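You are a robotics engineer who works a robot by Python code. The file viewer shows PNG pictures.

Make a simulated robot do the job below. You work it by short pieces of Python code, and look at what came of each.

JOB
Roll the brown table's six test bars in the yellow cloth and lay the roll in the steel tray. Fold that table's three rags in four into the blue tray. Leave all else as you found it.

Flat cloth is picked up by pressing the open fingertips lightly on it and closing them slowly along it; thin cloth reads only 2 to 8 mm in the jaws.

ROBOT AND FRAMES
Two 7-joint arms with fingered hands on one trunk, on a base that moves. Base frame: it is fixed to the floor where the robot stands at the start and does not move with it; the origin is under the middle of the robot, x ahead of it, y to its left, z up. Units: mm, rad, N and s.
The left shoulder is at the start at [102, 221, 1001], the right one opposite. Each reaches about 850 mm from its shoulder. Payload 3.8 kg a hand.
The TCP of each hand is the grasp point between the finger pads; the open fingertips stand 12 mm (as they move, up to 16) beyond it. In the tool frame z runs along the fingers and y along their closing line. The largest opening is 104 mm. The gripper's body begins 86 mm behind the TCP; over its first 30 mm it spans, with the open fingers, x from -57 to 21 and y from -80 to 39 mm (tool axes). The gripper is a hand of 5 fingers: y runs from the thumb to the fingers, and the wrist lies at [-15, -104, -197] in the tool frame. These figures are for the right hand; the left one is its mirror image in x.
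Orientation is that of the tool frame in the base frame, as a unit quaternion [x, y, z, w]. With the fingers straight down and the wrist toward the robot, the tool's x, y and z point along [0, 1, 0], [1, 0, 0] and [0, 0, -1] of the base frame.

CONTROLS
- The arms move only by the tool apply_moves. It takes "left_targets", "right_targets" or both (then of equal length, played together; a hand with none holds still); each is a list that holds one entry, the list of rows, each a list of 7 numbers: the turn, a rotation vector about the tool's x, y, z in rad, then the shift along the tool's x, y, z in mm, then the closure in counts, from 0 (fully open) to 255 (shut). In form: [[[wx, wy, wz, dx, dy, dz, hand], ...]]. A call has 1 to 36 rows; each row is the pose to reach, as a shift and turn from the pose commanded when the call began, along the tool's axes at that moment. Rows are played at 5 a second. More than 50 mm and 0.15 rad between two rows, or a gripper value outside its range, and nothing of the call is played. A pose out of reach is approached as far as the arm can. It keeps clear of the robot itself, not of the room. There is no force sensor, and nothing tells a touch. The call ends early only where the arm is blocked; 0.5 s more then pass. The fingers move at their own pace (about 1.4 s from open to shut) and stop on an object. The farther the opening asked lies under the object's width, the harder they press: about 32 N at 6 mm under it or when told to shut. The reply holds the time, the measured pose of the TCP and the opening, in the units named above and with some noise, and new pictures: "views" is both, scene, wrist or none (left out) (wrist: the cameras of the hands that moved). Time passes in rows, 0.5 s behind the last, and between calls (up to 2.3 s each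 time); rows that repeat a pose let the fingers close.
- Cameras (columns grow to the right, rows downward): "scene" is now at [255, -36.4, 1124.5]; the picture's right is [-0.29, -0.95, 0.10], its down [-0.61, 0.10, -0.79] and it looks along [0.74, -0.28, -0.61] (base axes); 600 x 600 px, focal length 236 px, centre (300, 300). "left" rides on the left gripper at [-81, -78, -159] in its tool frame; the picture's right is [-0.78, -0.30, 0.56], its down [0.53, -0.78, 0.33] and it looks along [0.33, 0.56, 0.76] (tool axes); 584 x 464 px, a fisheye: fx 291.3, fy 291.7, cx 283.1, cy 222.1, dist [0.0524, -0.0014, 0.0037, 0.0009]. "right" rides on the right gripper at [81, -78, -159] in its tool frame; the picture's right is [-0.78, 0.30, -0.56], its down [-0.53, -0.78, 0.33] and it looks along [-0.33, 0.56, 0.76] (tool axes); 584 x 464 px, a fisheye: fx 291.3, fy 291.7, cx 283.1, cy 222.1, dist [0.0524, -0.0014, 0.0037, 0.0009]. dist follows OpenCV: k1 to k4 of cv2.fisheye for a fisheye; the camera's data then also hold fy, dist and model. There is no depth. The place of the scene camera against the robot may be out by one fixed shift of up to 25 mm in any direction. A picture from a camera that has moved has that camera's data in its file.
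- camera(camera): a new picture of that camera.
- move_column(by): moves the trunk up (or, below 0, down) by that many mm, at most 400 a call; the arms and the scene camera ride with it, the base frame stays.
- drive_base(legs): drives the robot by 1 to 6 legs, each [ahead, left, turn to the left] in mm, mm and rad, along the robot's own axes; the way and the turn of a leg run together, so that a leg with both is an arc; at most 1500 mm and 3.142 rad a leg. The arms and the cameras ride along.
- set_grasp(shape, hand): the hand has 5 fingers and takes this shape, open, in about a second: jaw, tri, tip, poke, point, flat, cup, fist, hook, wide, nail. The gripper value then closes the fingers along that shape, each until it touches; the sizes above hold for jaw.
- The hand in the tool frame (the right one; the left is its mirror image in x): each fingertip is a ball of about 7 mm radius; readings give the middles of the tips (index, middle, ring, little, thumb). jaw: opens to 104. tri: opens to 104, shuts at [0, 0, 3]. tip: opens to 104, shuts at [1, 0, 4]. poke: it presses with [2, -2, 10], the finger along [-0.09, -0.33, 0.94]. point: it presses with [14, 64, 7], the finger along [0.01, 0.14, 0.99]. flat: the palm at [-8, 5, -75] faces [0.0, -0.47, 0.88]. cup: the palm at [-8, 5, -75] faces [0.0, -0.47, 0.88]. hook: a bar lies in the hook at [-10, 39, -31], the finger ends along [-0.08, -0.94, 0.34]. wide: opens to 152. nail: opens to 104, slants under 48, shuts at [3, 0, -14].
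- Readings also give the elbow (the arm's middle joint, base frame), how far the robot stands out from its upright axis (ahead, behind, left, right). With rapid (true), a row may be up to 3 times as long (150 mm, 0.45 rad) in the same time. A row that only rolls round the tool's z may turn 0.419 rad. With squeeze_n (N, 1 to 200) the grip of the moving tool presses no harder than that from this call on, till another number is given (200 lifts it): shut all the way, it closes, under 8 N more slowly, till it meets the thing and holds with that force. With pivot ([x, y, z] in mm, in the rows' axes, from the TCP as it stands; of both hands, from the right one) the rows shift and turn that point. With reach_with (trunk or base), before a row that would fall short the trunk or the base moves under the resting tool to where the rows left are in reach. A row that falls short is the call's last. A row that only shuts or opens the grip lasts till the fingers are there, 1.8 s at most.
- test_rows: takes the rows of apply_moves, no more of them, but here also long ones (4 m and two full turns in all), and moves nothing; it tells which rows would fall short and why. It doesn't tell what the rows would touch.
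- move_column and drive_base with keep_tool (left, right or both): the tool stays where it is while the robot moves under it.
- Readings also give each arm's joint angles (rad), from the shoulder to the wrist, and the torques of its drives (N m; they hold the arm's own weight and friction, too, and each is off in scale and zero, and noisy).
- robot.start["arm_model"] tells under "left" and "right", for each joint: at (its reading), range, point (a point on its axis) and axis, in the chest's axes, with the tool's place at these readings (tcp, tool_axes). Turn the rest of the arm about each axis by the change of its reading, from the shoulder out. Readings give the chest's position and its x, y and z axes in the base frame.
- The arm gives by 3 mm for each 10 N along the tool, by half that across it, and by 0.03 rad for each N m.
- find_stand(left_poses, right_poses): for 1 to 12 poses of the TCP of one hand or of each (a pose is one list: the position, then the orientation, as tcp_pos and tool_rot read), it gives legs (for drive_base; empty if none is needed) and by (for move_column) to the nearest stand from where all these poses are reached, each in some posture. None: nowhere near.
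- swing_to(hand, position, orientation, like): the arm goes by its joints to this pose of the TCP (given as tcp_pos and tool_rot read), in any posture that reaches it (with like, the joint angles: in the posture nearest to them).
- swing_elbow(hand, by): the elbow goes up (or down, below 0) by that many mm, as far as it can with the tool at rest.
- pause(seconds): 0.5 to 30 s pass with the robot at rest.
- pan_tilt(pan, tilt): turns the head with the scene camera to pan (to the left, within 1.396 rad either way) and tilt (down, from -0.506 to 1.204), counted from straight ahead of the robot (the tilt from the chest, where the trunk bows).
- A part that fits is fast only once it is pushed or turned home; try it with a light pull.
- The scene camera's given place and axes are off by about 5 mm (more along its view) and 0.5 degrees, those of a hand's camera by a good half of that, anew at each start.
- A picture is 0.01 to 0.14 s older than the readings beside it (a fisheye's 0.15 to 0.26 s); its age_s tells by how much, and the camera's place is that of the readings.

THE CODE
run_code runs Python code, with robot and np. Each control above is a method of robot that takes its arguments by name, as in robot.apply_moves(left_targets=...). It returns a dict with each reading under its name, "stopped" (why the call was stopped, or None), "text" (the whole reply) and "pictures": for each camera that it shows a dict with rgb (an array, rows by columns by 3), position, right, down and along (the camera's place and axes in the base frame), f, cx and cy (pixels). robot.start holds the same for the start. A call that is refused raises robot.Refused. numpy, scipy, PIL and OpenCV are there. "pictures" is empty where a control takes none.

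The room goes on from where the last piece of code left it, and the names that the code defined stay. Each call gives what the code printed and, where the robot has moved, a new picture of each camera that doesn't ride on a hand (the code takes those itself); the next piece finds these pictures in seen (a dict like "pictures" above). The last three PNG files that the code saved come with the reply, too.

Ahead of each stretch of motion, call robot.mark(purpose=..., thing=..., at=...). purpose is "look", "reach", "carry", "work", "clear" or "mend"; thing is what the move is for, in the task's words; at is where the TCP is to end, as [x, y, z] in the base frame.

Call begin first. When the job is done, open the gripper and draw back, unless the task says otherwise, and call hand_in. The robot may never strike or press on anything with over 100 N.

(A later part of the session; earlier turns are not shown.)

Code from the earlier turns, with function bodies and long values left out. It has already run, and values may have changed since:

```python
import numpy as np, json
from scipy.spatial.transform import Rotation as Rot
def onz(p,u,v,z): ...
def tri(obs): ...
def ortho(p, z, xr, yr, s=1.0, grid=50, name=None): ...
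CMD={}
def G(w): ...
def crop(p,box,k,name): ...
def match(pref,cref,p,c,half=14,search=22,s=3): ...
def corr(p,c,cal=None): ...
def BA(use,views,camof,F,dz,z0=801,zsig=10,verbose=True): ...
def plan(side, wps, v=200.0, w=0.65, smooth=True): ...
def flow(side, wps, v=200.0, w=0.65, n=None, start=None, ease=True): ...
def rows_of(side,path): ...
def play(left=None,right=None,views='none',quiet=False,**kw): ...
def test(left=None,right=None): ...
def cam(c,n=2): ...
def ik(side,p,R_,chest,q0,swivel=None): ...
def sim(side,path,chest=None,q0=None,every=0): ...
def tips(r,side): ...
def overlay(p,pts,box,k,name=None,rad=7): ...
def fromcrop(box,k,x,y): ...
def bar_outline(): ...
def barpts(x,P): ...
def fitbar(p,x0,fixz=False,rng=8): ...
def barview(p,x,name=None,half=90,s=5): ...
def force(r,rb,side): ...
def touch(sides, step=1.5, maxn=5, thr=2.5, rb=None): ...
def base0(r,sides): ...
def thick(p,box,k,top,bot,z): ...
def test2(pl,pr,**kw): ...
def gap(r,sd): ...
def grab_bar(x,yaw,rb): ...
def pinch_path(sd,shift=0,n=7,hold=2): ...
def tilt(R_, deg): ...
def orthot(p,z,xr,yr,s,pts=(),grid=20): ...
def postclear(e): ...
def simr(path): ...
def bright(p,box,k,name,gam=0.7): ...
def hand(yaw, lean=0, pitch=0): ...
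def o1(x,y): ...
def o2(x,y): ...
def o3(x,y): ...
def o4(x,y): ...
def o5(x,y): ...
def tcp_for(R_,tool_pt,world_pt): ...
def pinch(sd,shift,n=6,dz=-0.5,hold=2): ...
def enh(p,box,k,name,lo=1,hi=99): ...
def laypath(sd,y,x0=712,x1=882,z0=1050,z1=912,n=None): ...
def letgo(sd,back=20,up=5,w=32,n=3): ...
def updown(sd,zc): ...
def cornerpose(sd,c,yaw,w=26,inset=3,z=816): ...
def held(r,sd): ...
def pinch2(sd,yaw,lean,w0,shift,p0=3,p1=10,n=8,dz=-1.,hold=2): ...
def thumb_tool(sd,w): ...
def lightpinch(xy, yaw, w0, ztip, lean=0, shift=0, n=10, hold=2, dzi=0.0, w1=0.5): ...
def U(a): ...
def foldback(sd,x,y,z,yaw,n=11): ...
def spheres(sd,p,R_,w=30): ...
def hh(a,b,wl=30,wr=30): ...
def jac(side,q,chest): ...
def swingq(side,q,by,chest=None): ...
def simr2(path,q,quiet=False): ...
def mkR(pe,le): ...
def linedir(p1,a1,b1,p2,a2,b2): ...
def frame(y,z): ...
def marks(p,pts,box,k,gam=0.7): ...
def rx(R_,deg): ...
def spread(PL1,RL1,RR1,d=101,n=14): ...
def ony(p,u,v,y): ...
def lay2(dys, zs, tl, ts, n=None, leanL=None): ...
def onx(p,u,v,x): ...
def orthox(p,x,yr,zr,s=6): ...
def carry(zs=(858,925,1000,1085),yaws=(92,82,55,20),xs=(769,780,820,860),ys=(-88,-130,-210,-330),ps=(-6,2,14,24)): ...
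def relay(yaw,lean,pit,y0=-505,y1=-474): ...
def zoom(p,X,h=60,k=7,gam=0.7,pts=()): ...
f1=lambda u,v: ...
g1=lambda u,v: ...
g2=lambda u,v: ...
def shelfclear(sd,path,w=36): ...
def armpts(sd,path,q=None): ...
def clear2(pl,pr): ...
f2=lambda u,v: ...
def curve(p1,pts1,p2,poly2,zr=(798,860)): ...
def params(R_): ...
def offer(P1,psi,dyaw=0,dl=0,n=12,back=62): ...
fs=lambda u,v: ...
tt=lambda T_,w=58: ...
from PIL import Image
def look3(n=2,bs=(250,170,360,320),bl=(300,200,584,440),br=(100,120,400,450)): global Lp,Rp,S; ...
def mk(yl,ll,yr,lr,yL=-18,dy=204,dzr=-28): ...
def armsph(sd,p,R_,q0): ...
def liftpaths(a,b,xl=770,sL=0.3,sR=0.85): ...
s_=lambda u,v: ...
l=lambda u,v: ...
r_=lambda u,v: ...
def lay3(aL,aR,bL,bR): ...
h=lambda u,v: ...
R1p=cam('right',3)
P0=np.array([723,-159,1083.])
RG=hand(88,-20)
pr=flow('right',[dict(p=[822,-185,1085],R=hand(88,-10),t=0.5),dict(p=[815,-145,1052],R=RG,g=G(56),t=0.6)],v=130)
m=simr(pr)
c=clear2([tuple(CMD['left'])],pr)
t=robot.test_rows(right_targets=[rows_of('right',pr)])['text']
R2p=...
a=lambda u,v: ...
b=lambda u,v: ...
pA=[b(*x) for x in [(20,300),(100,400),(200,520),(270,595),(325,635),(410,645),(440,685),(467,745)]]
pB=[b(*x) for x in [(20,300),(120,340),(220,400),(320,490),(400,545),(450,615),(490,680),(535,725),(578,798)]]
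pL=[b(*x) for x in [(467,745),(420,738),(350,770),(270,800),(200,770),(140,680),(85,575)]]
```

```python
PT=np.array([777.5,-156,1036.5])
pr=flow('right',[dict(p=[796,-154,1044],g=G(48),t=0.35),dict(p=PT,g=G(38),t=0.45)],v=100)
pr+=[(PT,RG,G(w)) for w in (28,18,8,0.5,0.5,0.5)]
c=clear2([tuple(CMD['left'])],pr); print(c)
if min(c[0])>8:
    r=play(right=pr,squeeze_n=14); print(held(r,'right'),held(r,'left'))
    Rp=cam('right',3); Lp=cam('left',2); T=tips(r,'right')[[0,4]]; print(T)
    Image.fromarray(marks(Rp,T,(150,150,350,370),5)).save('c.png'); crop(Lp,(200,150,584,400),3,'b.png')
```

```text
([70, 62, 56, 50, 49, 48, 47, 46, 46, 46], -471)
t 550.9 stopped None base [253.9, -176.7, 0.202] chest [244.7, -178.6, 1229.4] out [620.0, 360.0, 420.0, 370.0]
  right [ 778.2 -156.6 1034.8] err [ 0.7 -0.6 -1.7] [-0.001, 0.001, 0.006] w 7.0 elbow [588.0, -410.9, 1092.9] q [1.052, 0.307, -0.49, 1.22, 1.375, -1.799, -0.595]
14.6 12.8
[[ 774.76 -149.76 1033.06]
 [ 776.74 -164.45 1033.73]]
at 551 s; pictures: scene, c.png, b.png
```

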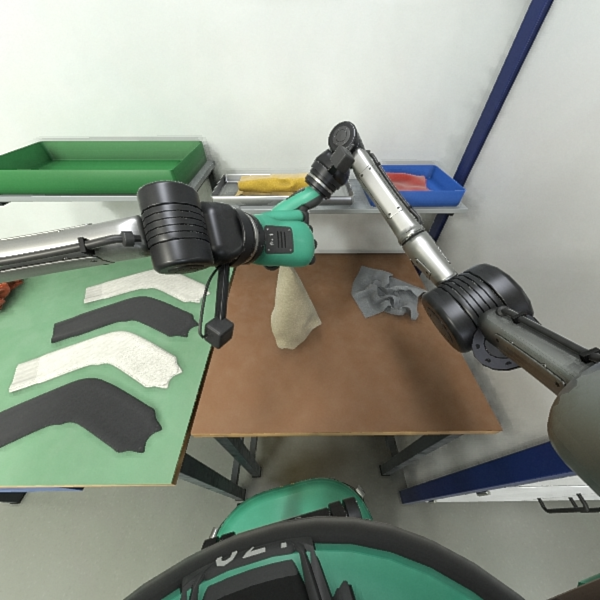

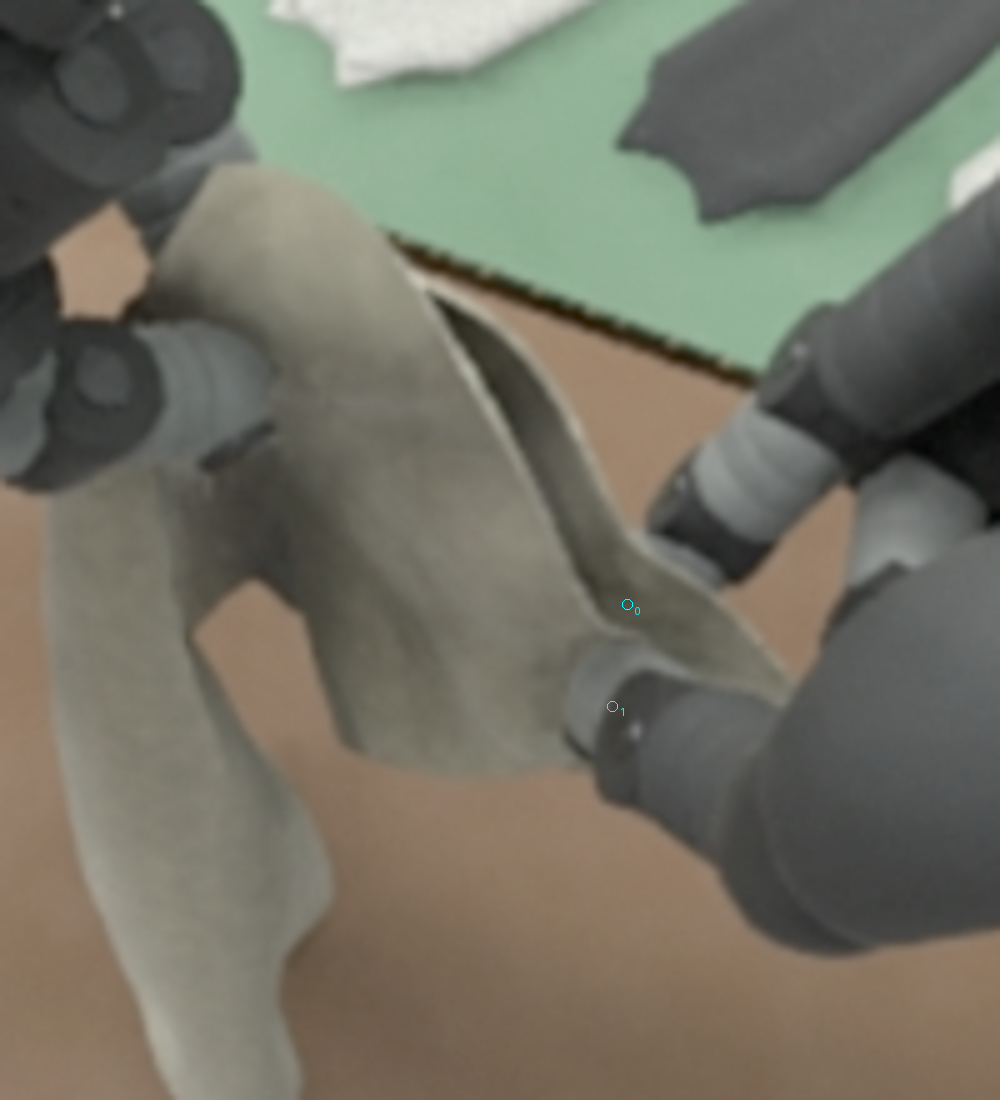

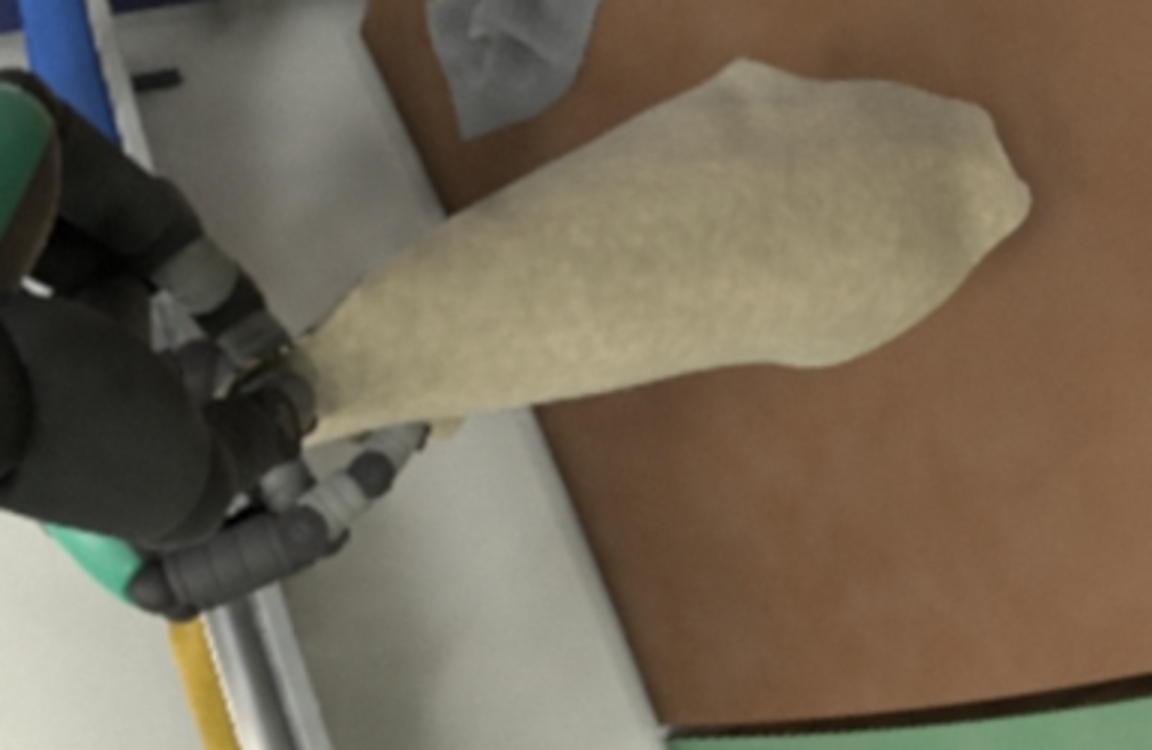

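```python
PL0,RL0,_=CMD['left']; PR0,RR0,_=CMD['right']; print(np.linalg.norm(PR0-PL0))
for ll,lr in [(-65,10),(-65,5),(-60,0),(-70,12),(-60,8)]:
    pl,pr=spread([715,-168,1068],hand(-90,ll),hand(90,lr),d=75,n=8)
    print(ll,lr,end=' '); sim('left',pl); simr(pr); print(clear2(pl,pr))
    # fold-back end pose
    for a in (24,-12):
        L=(np.array([715,-170,829.]),rx(hand(-90,ll),a),G(1)); Rr_=(np.array([790,-170,829.]),rx(hand(90,lr),a),G(1)); print('   end',a,hh(L,Rr_,2,2))
```

```text
73.81395532011545
-65 10 left end elbow [ 442.35  250.1  1169.2 ] wrist [ 542.5   -63.6  1165.02] q [1.4, 0.68, -1.55, 2.23, 0.31, -0.73, -0.15] worst 0.2 min-y elbow [ 458.5   240.3  1206.22]
post clearance of the elbow centre 165 at [ 571.12 -457.16 1078.96] end elbow [ 571.12 -457.16 1078.96] q [0.96, 0.46, -0.49, 1.68, 1.19, -1.63, -0.68] err 0.0
([46, 45, 46, 46, 48, 50, 51, 53], -517)
   end 24 (53, 27, 64, 812, 816)
   end -12 (53, 27, 64, 775, 816)
-65 5 left end elbow [ 442.35  250.1  1169.2 ] wrist [ 542.5   -63.6  1165.02] q [1.4, 0.68, -1.55, 2.23, 0.31, -0.73, -0.15] worst 0.2 min-y elbow [ 458.5   240.3  1206.22]
post clearance of the elbow centre 173 at [ 576.75 -448.8  1084.74] end elbow [ 576.75 -448.8  1084.74] q [0.99, 0.43, -0.49, 1.6, 1.24, -1.67, -0.67] err 0.2
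([46, 46, 46, 47, 49, 51, 52, 54], -508)
   end 24 (54, 28, 2, 812, 816)
   end -12 (54, 28, 2, 775, 816)
-60 0 left end elbow [ 447.02  248.66 1182.2 ] wrist [ 551.65  -63.59 1179.64] q [1.45, 0.67, -1.55, 2.2, 0.48, -0.73, -0.19] worst 0.2 min-y elbow [ 458.79  240.06 1207.18]
post clearance of the elbow centre 182 at [ 581.97 -440.42 1090.72] end elbow [ 581.97 -440.42 1090.72] q [1.02, 0.41, -0.49, 1.51, 1.27, -1.71, -0.66] err 0.1
([46, 46, 47, 48, 50, 52, 53, 55], -500)
   end 24 (55, 28, 1, 813, 816)
   end -12 (55, 28, 1, 791, 816)
-70 12 left end elbow [ 437.14  250.88 1155.51] wrist [ 534.8   -63.58 1149.53] q [1.34, 0.68, -1.56, 2.24, 0.14, -0.73, -0.12] worst 0.0 min-y elbow [ 458.19  240.54 1205.32]
post clearance of the elbow centre 162 at [ 568.76 -460.49 1076.72] end elbow [ 568.76 -460.49 1076.72] q [0.94, 0.47, -0.49, 1.71, 1.17, -1.61, -0.69] err 0.0
([46, 45, 45, 46, 47, 49, 51, 52], -520)
   end 24 (53, 28, 2, 811, 816)
   end -12 (53, 28, 2, 759, 816)
-60 8 left end elbow [ 447.02  248.66 1182.2 ] wrist [ 551.65  -63.59 1179.64] q [1.45, 0.67, -1.55, 2.2, 0.48, -0.73, -0.19] worst 0.2 min-y elbow [ 458.79  240.06 1207.18]
post clearance of the elbow centre 168 at [ 573.41 -453.83 1081.23] end elbow [ 573.41 -453.83 1081.23] q [0.97, 0.45, -0.49, 1.64, 1.21, -1.64, -0.68] err 0.0
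([46, 46, 46, 47, 49, 50, 50, 51], -513)
   end 24 (51, 27, 64, 813, 816)
   end -12 (51, 27, 64, 791, 816)
at 551 s; pictures: none, as the robot has not moved
```

```python
pl,pr=spread([716,-170,1074],hand(-90,-62),hand(90,8),d=75,n=8)
if test2(pl,pr):
    robot.mark(purpose='work',thing='cream rag',at=[791,-170,1074])
    r=play(left=pl,right=pr); print(held(r,'left'),held(r,'right'))
    S=cam('scene',1);Lp=cam('left',1);Rp=cam('right',1)
    crop(S,(220,200,380,370),6,'a.png'); Image.fromarray(Lp['rgb']).resize((1168,928),Image.LANCZOS).save('b.png');Image.fromarray(Rp['rgb']).resize((1168,928),Image.LANCZOS).save('c.png')
```

```text
8 every row is in reach
t 553.0 stopped None base [253.9, -176.8, 0.202] chest [244.6, -178.7, 1229.5] out [580.0, 360.0, 430.0, 410.0]
  left [ 716.8 -169.9 1073.7] err [ 0.8  0.1 -0.3] [-0.003, 0.002, 0.001] w 8.7 elbow [447.9, 248.1, 1182.8] q [1.457, 0.663, -1.559, 2.21, 0.429, -0.733, -0.164]
  right [ 791.5 -170.3 1072.4] err [ 0.5 -0.3 -1.6] [-0.004, 0.002, -0.002] w 7.0 elbow [575.0, -454.0, 1083.1] q [0.979, 0.449, -0.482, 1.639, 1.218, -1.653, -0.684]
12.8 14.6
at 554 s; pictures: scene, a.png, b.png, c.png
```

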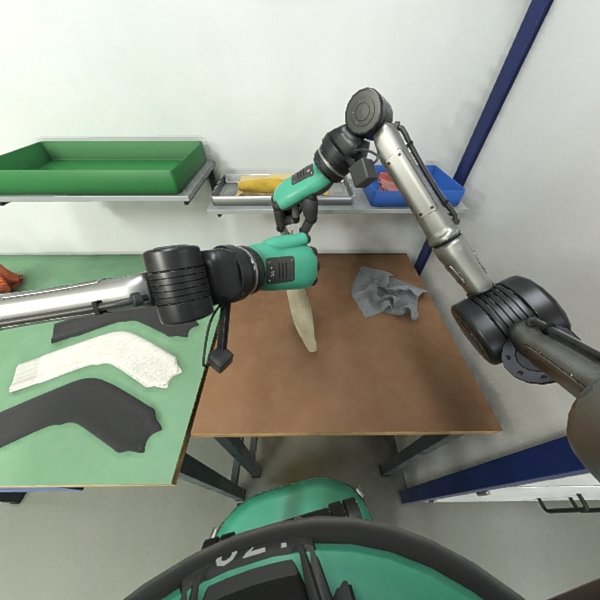

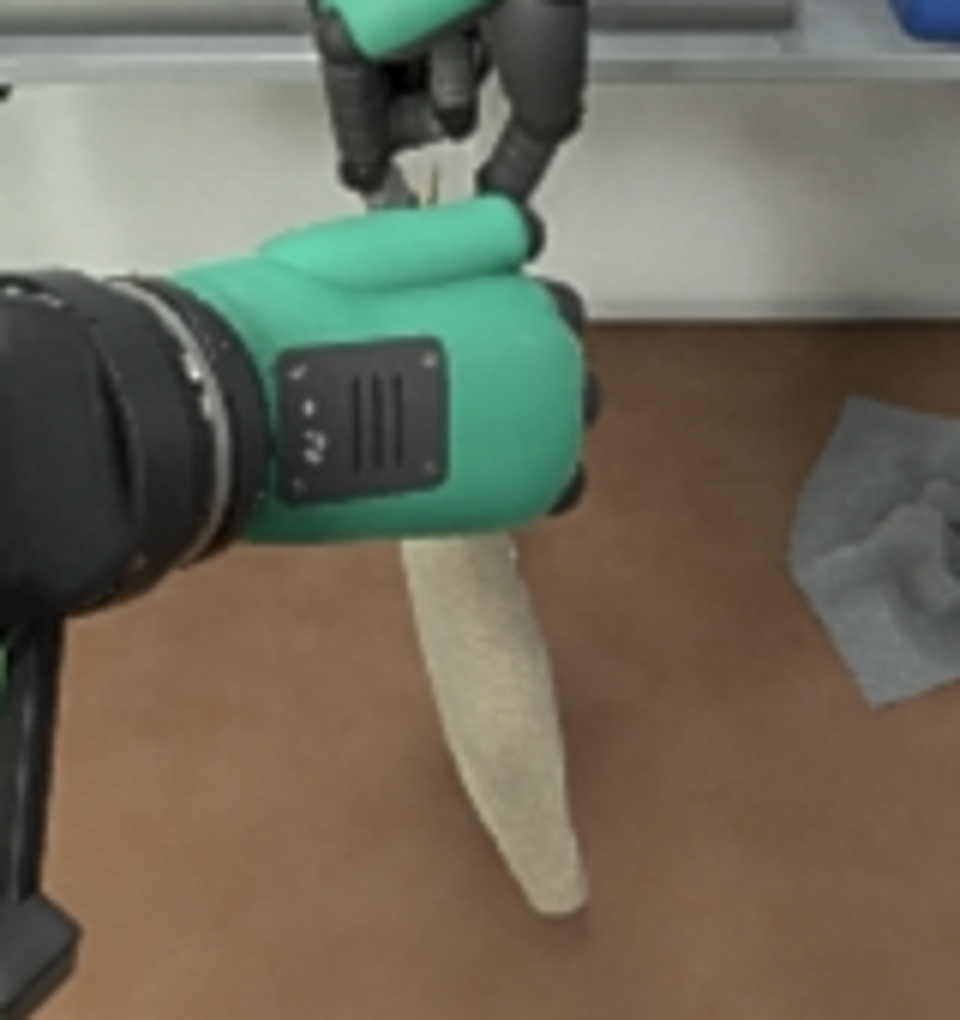

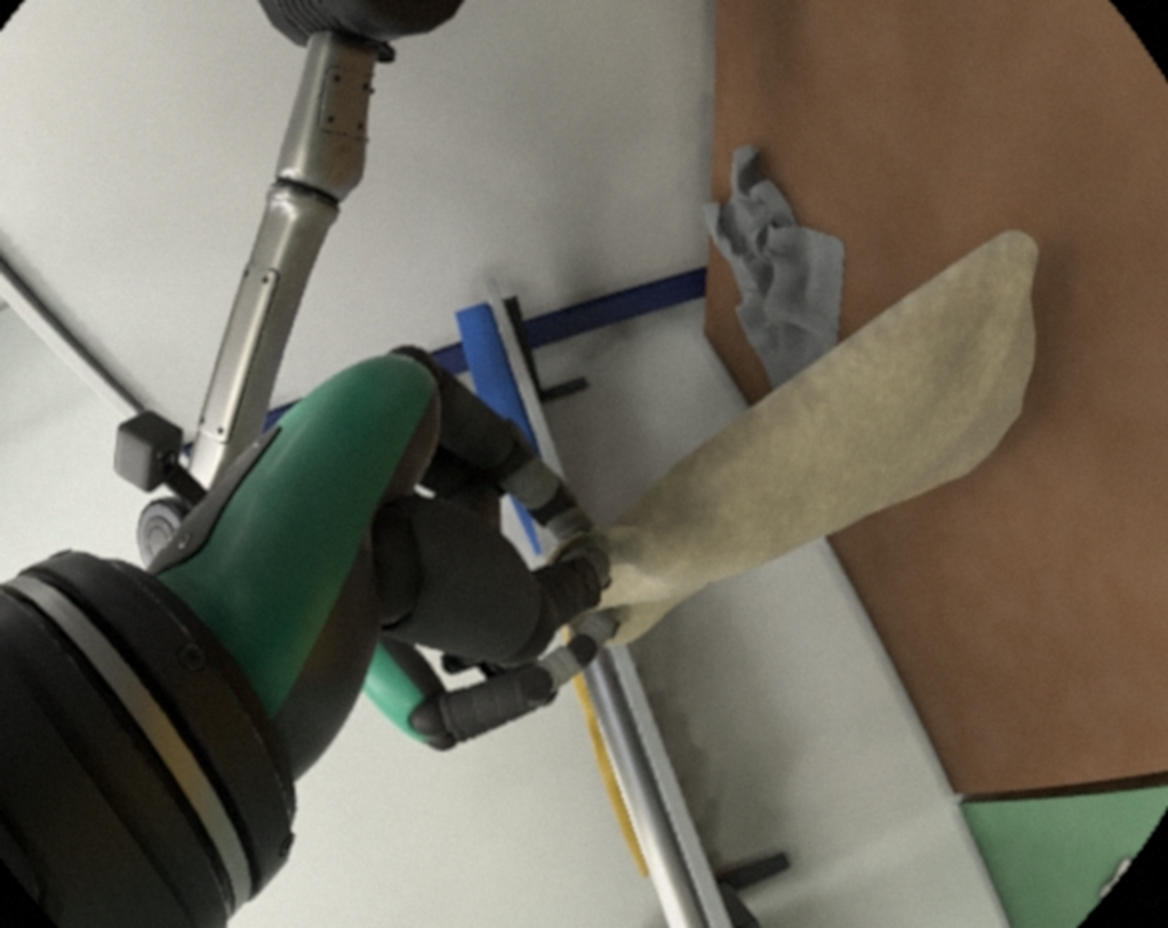

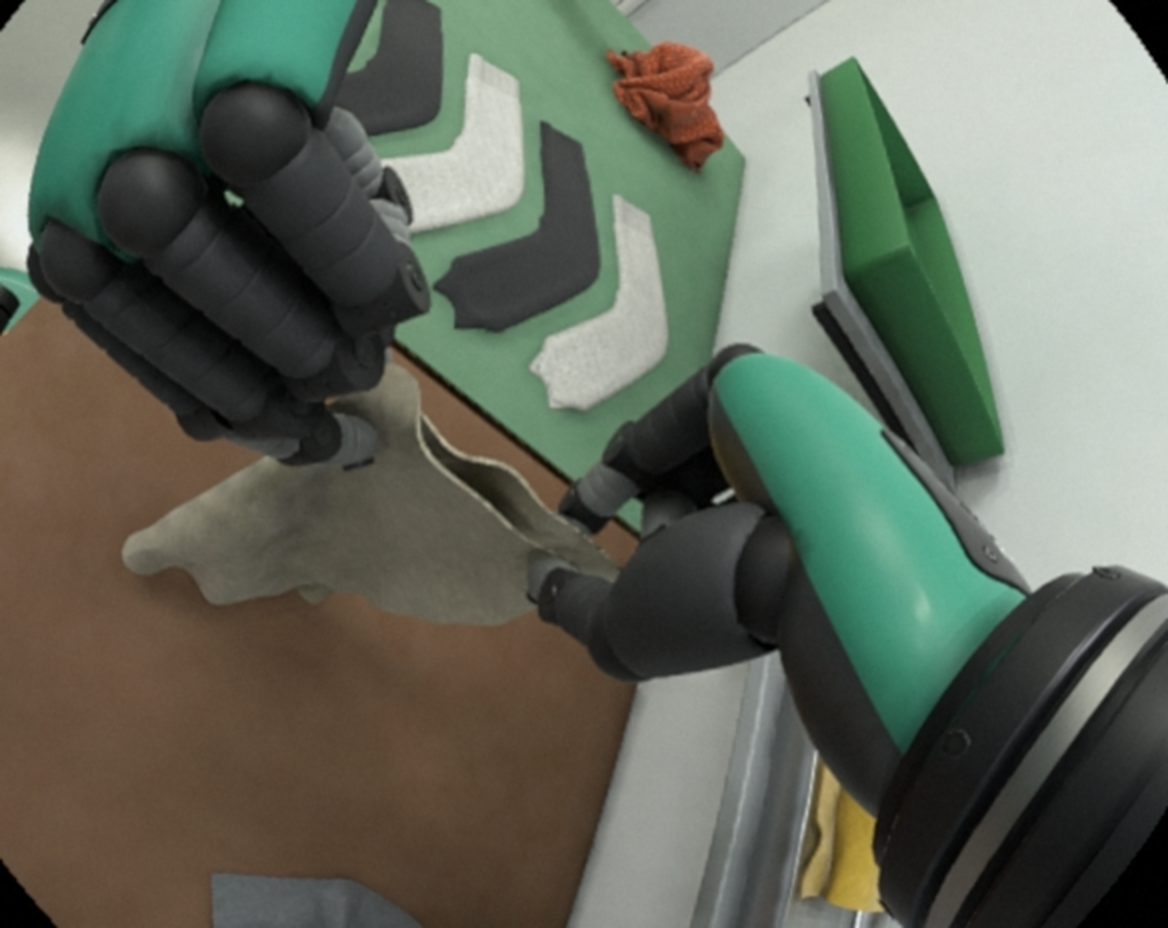

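```python
cam('scene',1); S=cam('scene',4);Lp=cam('left',3);Rp=cam('right',3)
crop(S,(270,280,340,365),10,'a.png'); crop(Lp,(280,90,560,340),4,'b.png'); enh(Rp,(40,170,330,340),4,'c.png',0.5,99.5)
```

```text
at 554 s; pictures: a.png, b.png, c.png
```

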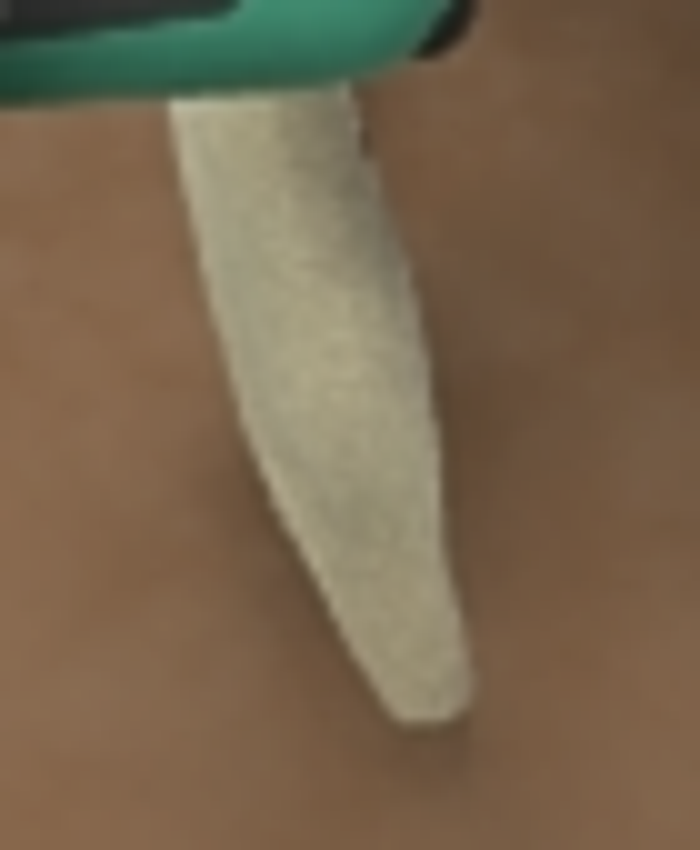

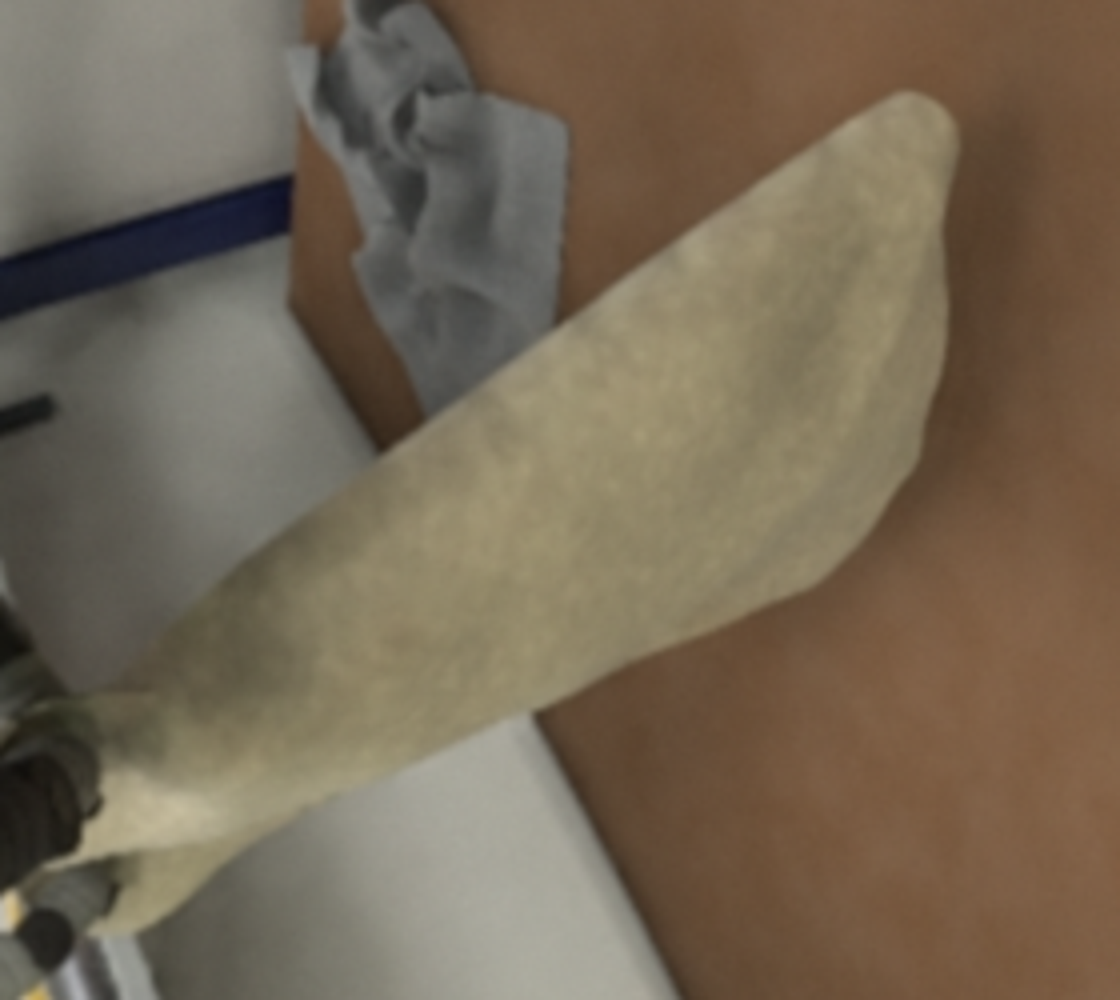

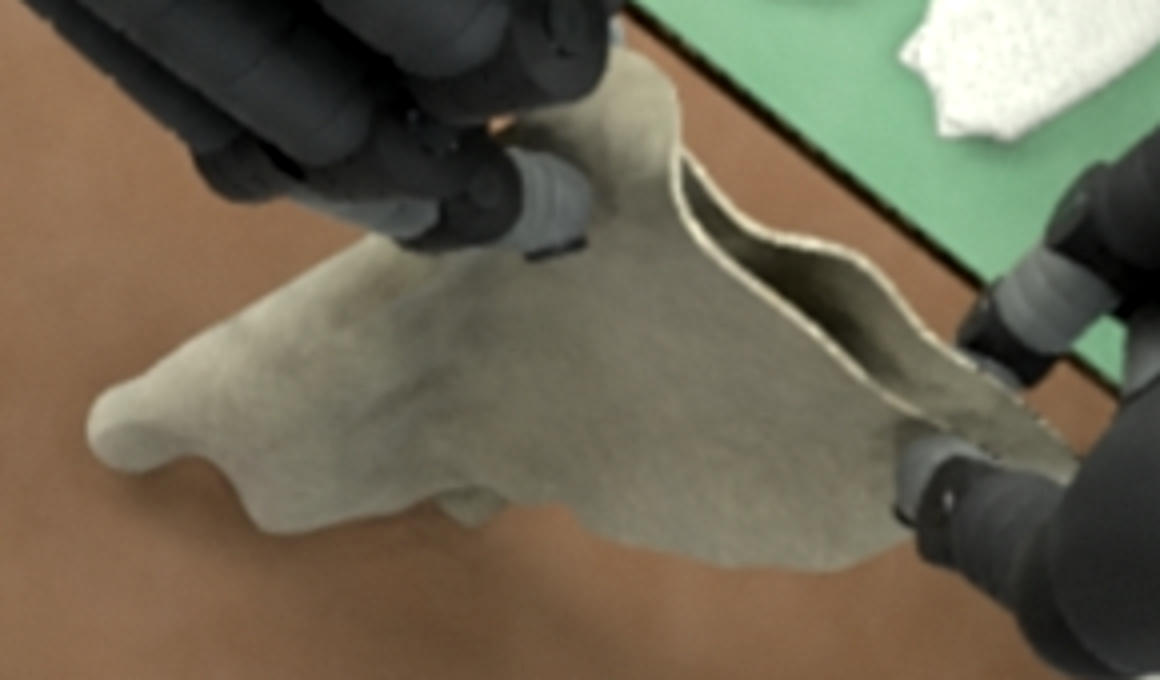

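```python
s_=lambda u,v:(270+u/10-0.5,280+v/10-0.5); l=lambda u,v:(280+u/4-0.5,90+v/4-0.5); r_=lambda u,v:(40+u/4-0.5,170+v/4-0.5)
print('MR',tri([(S,*s_(435,705)),(Lp,*l(930,115)),(Rp,*r_(110,435))]))
for uv in [(815,588),(920,460),(947,330)]:
    for uv2 in [(470,528),(270,532),(570,507)]:
        print(uv,uv2,tri([(Lp,*l(*uv)),(Rp,*r_(*uv2))]))
```

```text
MR (array([ 677.71, -212.5 ,  845.16]), [1.7, 3.4, 2.6])
(815, 588) (470, 528) (array([ 787.75, -171.38,  860.22]), [12.2, 12.2])
(815, 588) (270, 532) (array([ 738.93, -182.96,  893.19]), [36.4, 36.4])
(815, 588) (570, 507) (array([ 806.92, -161.76,  854.99]), [3.4, 3.4])
(920, 460) (470, 528) (array([ 792.09, -176.32,  806.21]), [4.5, 4.5])
(920, 460) (270, 532) (array([ 743.1 , -189.48,  838.93]), [25.4, 25.4])
(920, 460) (570, 507) (array([ 806.2 , -165.42,  811.01]), [22.7, 22.7])
(947, 330) (470, 528) (array([ 779.73, -187.  ,  795.03]), [23.4, 23.4])
(947, 330) (270, 532) (array([ 740.25, -201.32,  808.86]), [9.9, 9.9])
(947, 330) (570, 507) (array([ 785.86, -175.34,  814.86]), [41.5, 41.5])
at 554 s; pictures: none, as the robot has not moved
```

```python
def lay4(W,ll=-62,lr=8,dx=75,n=None):
    wl=[dict(p=[x,y,z],R=rx(hand(-90,ll),a),t=t) for x,y,z,a,t in W]; wr=[dict(p=[x+dx,y,z],R=rx(hand(90,lr),a),t=t) for x,y,z,a,t in W]
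    pl=flow('left',wl,v=1e3,w=10,n=n); return pl,flow('right',wr,v=1e3,w=10,n=len(pl))
pl,pr=lay4([(718,-148,1055,-2,0.4),(722,-96,1020,-6,0.55),(726,-40,972,-10,0.6),(728,6,920,-12,0.7)])
sim('left',pl); m=simr(pr); c=clear2(pl,pr); print(c,hh(pl[-1],pr[-1],2,2),shelfclear('right',pr,2))
if test2(pl,pr) and m>105 and min(c[0])>10:
    robot.mark(purpose='work',thing='cream rag',at=[803,6,920])
    r=play(left=pl,right=pr); print(held(r,'left'),held(r,'right'))
    S=cam('scene',4);Lp=cam('left',2);Rp=cam('right',2)
    ortho(S,804,(620,900),(-260,60),3.5,20,'a.png'); ortho(Rp,804,(620,900),(-260,60),3.5,20,'b.png'); Image.fromarray(Lp['rgb']).resize((1168,928),Image.LANCZOS).save('c.png')
```

```text
left end elbow [ 304.76  306.87 1109.65] wrist [ 560.89  130.15 1001.79] q [0.79, 1.07, -1.29, 1.94, 0.02, 0.08, -0.1] worst 0.0 min-y elbow [ 439.14  255.07 1177.25]
post clearance of the elbow centre 174 at [ 576.21 -447.62 1083.48] end elbow [ 575.85 -301.94 1096.23] q [1.1, -0.04, -0.86, 0.96, 0.88, -1.34, -0.72] err 0.0
([53, 53, 53, 53, 53, 53, 53, 53, 53, 53, 53, 53], -507) (54, 28, 2, 876, 907) 75
12 every row is in reach
t 557.2 stopped None base [253.9, -176.7, 0.202] chest [244.6, -178.1, 1229.5] out [640.0, 360.0, 540.0, 340.0]
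  left [728.8   7.  919.8] err [ 0.8  1.  -0.2] [0.004, 0.002, -0.0] w 8.7 elbow [304.9, 307.0, 1109.0] q [0.796, 1.07, -1.286, 1.936, 0.063, 0.077, -0.147]
  right [804.3   6.1 918.2] err [ 1.3  0.1 -1.8] [-0.0, -0.001, 0.001] w 7.0 elbow [575.0, -300.9, 1096.2] q [1.101, -0.044, -0.852, 0.956, 0.876, -1.335, -0.724]
12.8 14.6
at 557 s; pictures: scene, a.png, b.png, c.png
```

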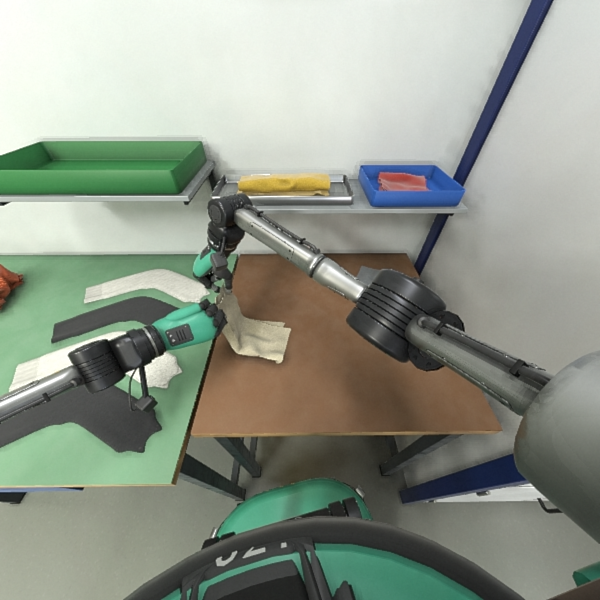

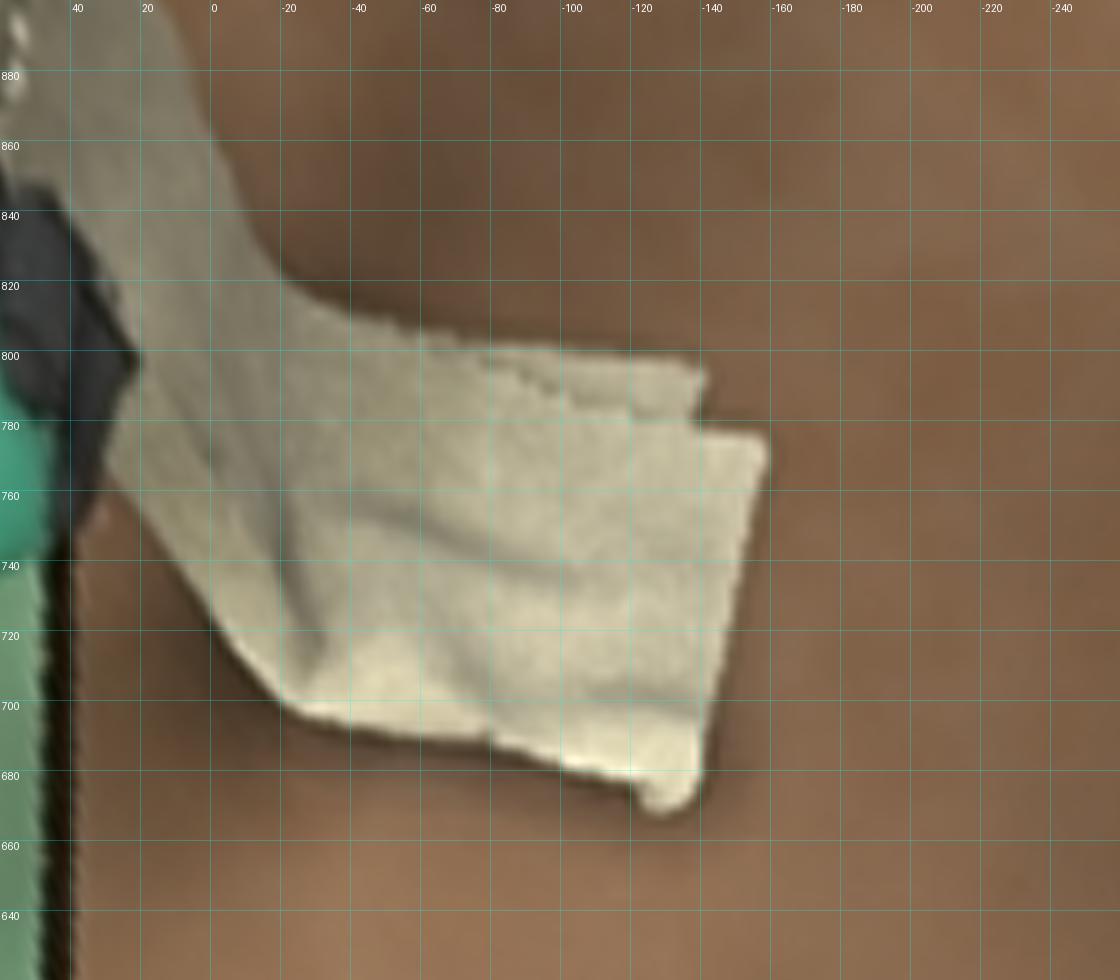

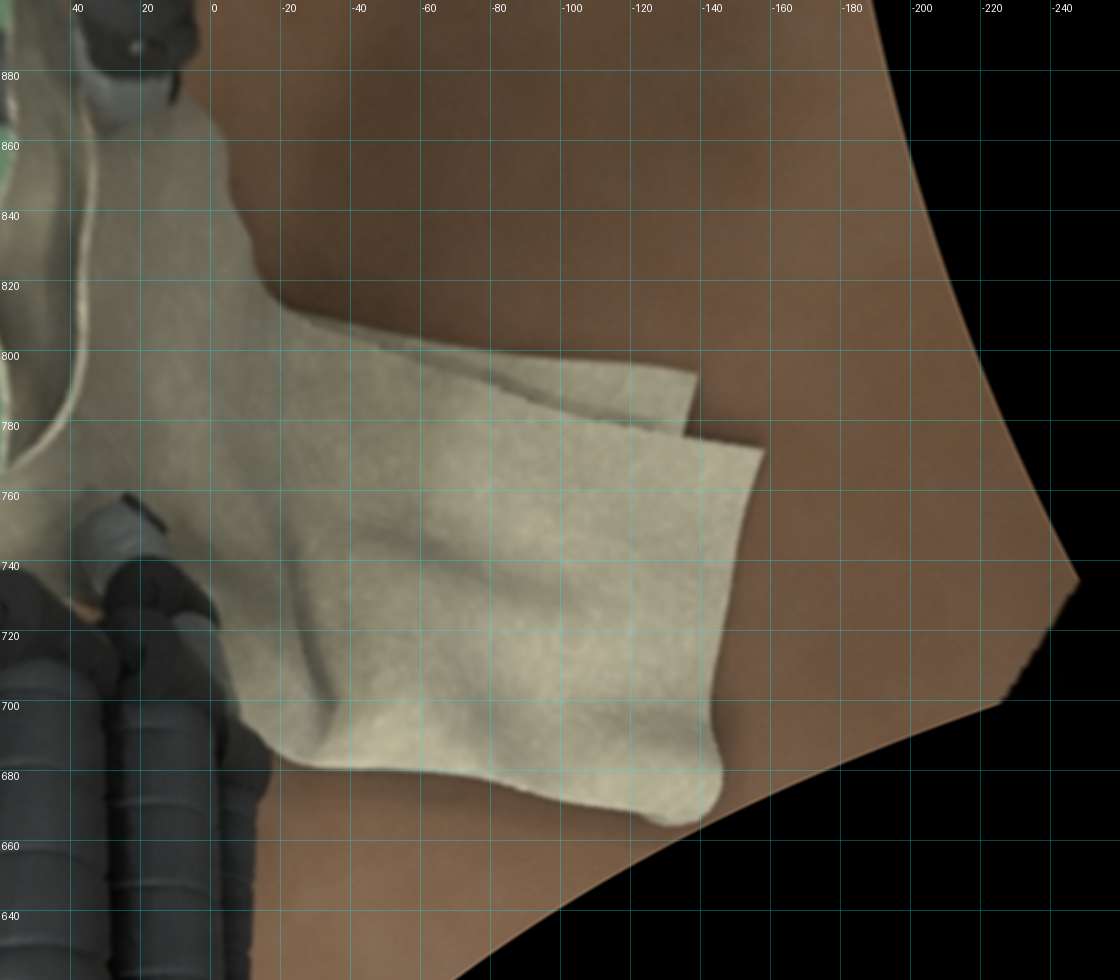

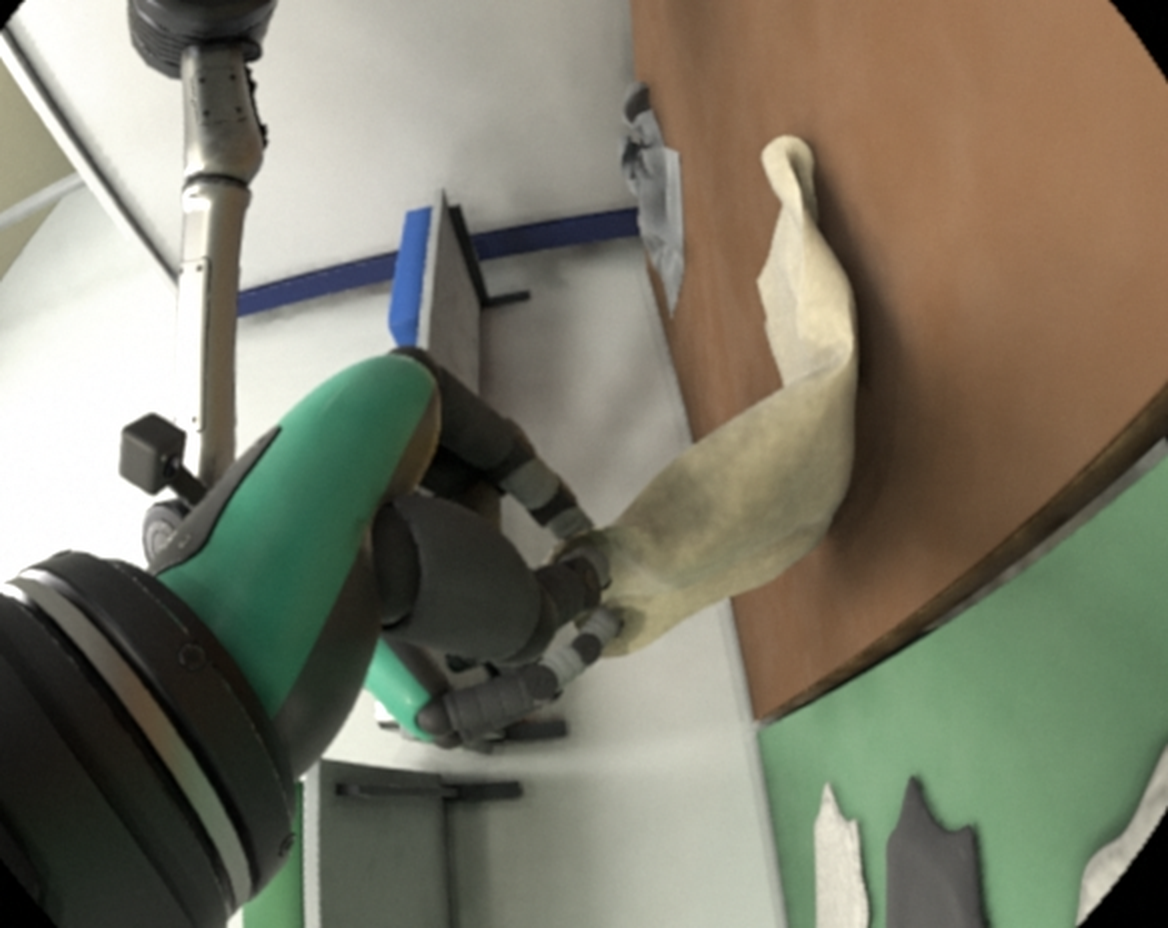

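```python
rz=lambda R_,a: Rot.from_euler('z',a,degrees=True)*R_
W=[((714,-42,897),(789,-46,897),2,-2,0.55),((698,-88,860),(772,-98,860),16,-6,0.6),((687,-113,832),(761,-126,832),24,-8,0.6)]
pl=flow('left',[dict(p=a,R=rz(rx(hand(-90,-60),t),z),t=d) for a,b,t,z,d in W],v=1e3,w=10,n=9)
pr=flow('right',[dict(p=b,R=rz(rx(hand(90,6),t),z),t=d) for a,b,t,z,d in W],v=1e3,w=10,n=len(pl))
sim('left',pl); m=simr(pr); c=clear2(pl,pr); print(c,[hh(a,b,2,2)[3:] for a,b in zip(pl,pr)],[int(np.linalg.norm(a[0]-b[0])) for a,b in zip(pl,pr)])
if test2(pl,pr) and m>105 and min(c[0])>10 and len(pl)==len(pr):
    robot.mark(purpose='work',thing='cream rag',at=[761,-126,832])
    r=play(left=pl,right=pr); print(held(r,'left'),held(r,'right'))
    S=cam('scene',4);Lp=cam('left',2);Rp=cam('right',2)
    ortho(S,810,(620,900),(-260,60),3.5,20,'a.png'); ortho(Rp,808,(620,900),(-260,60),3.5,20,'b.png'); Image.fromarray(Rp['rgb']).resize((1168,928),Image.LANCZOS).save('c.png')
```

```text
left end elbow [ 423.17  241.28 1106.89] wrist [532.25 -40.75 976.42] q [1.17, 0.65, -1.87, 1.96, 0.04, -0.62, -0.38] worst 0.0 min-y elbow [ 423.17  241.28 1106.89]
post clearance of the elbow centre 148 at [ 451.53 -473.65  975.78] end elbow [ 451.53 -473.65  975.78] q [0.36, 0.43, -0.46, 1.54, 1.36, -0.9, -1.13] err 0.0
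([53, 53, 53, 53, 53, 53, 53, 53, 53], -533) [(879, 901), (880, 893), (880, 885), (872, 873), (859, 859), (847, 847), (836, 837), (825, 827), (816, 819)] [75, 75, 75, 74, 74, 74, 74, 74, 75]
9 every row is in reach
t 559.6 stopped None base [253.9, -176.8, 0.202] chest [244.6, -178.8, 1229.7] out [550.0, 360.0, 440.0, 410.0]
  left [ 688.2 -112.4  831.6] err [ 1.2  0.6 -0.4] [0.001, -0.001, -0.001] w 8.7 elbow [424.2, 241.0, 1108.0] q [1.176, 0.651, -1.88, 1.96, 0.033, -0.62, -0.375]
  right [ 761.7 -126.5  830.2] err [ 0.7 -0.5 -1.8] [-0.001, 0.004, -0.001] w 6.7 elbow [454.1, -474.9, 977.2] q [0.37, 0.436, -0.469, 1.534, 1.368, -0.895, -1.134]
12.8 13.6
at 560 s; pictures: scene, a.png, b.png, c.png
```

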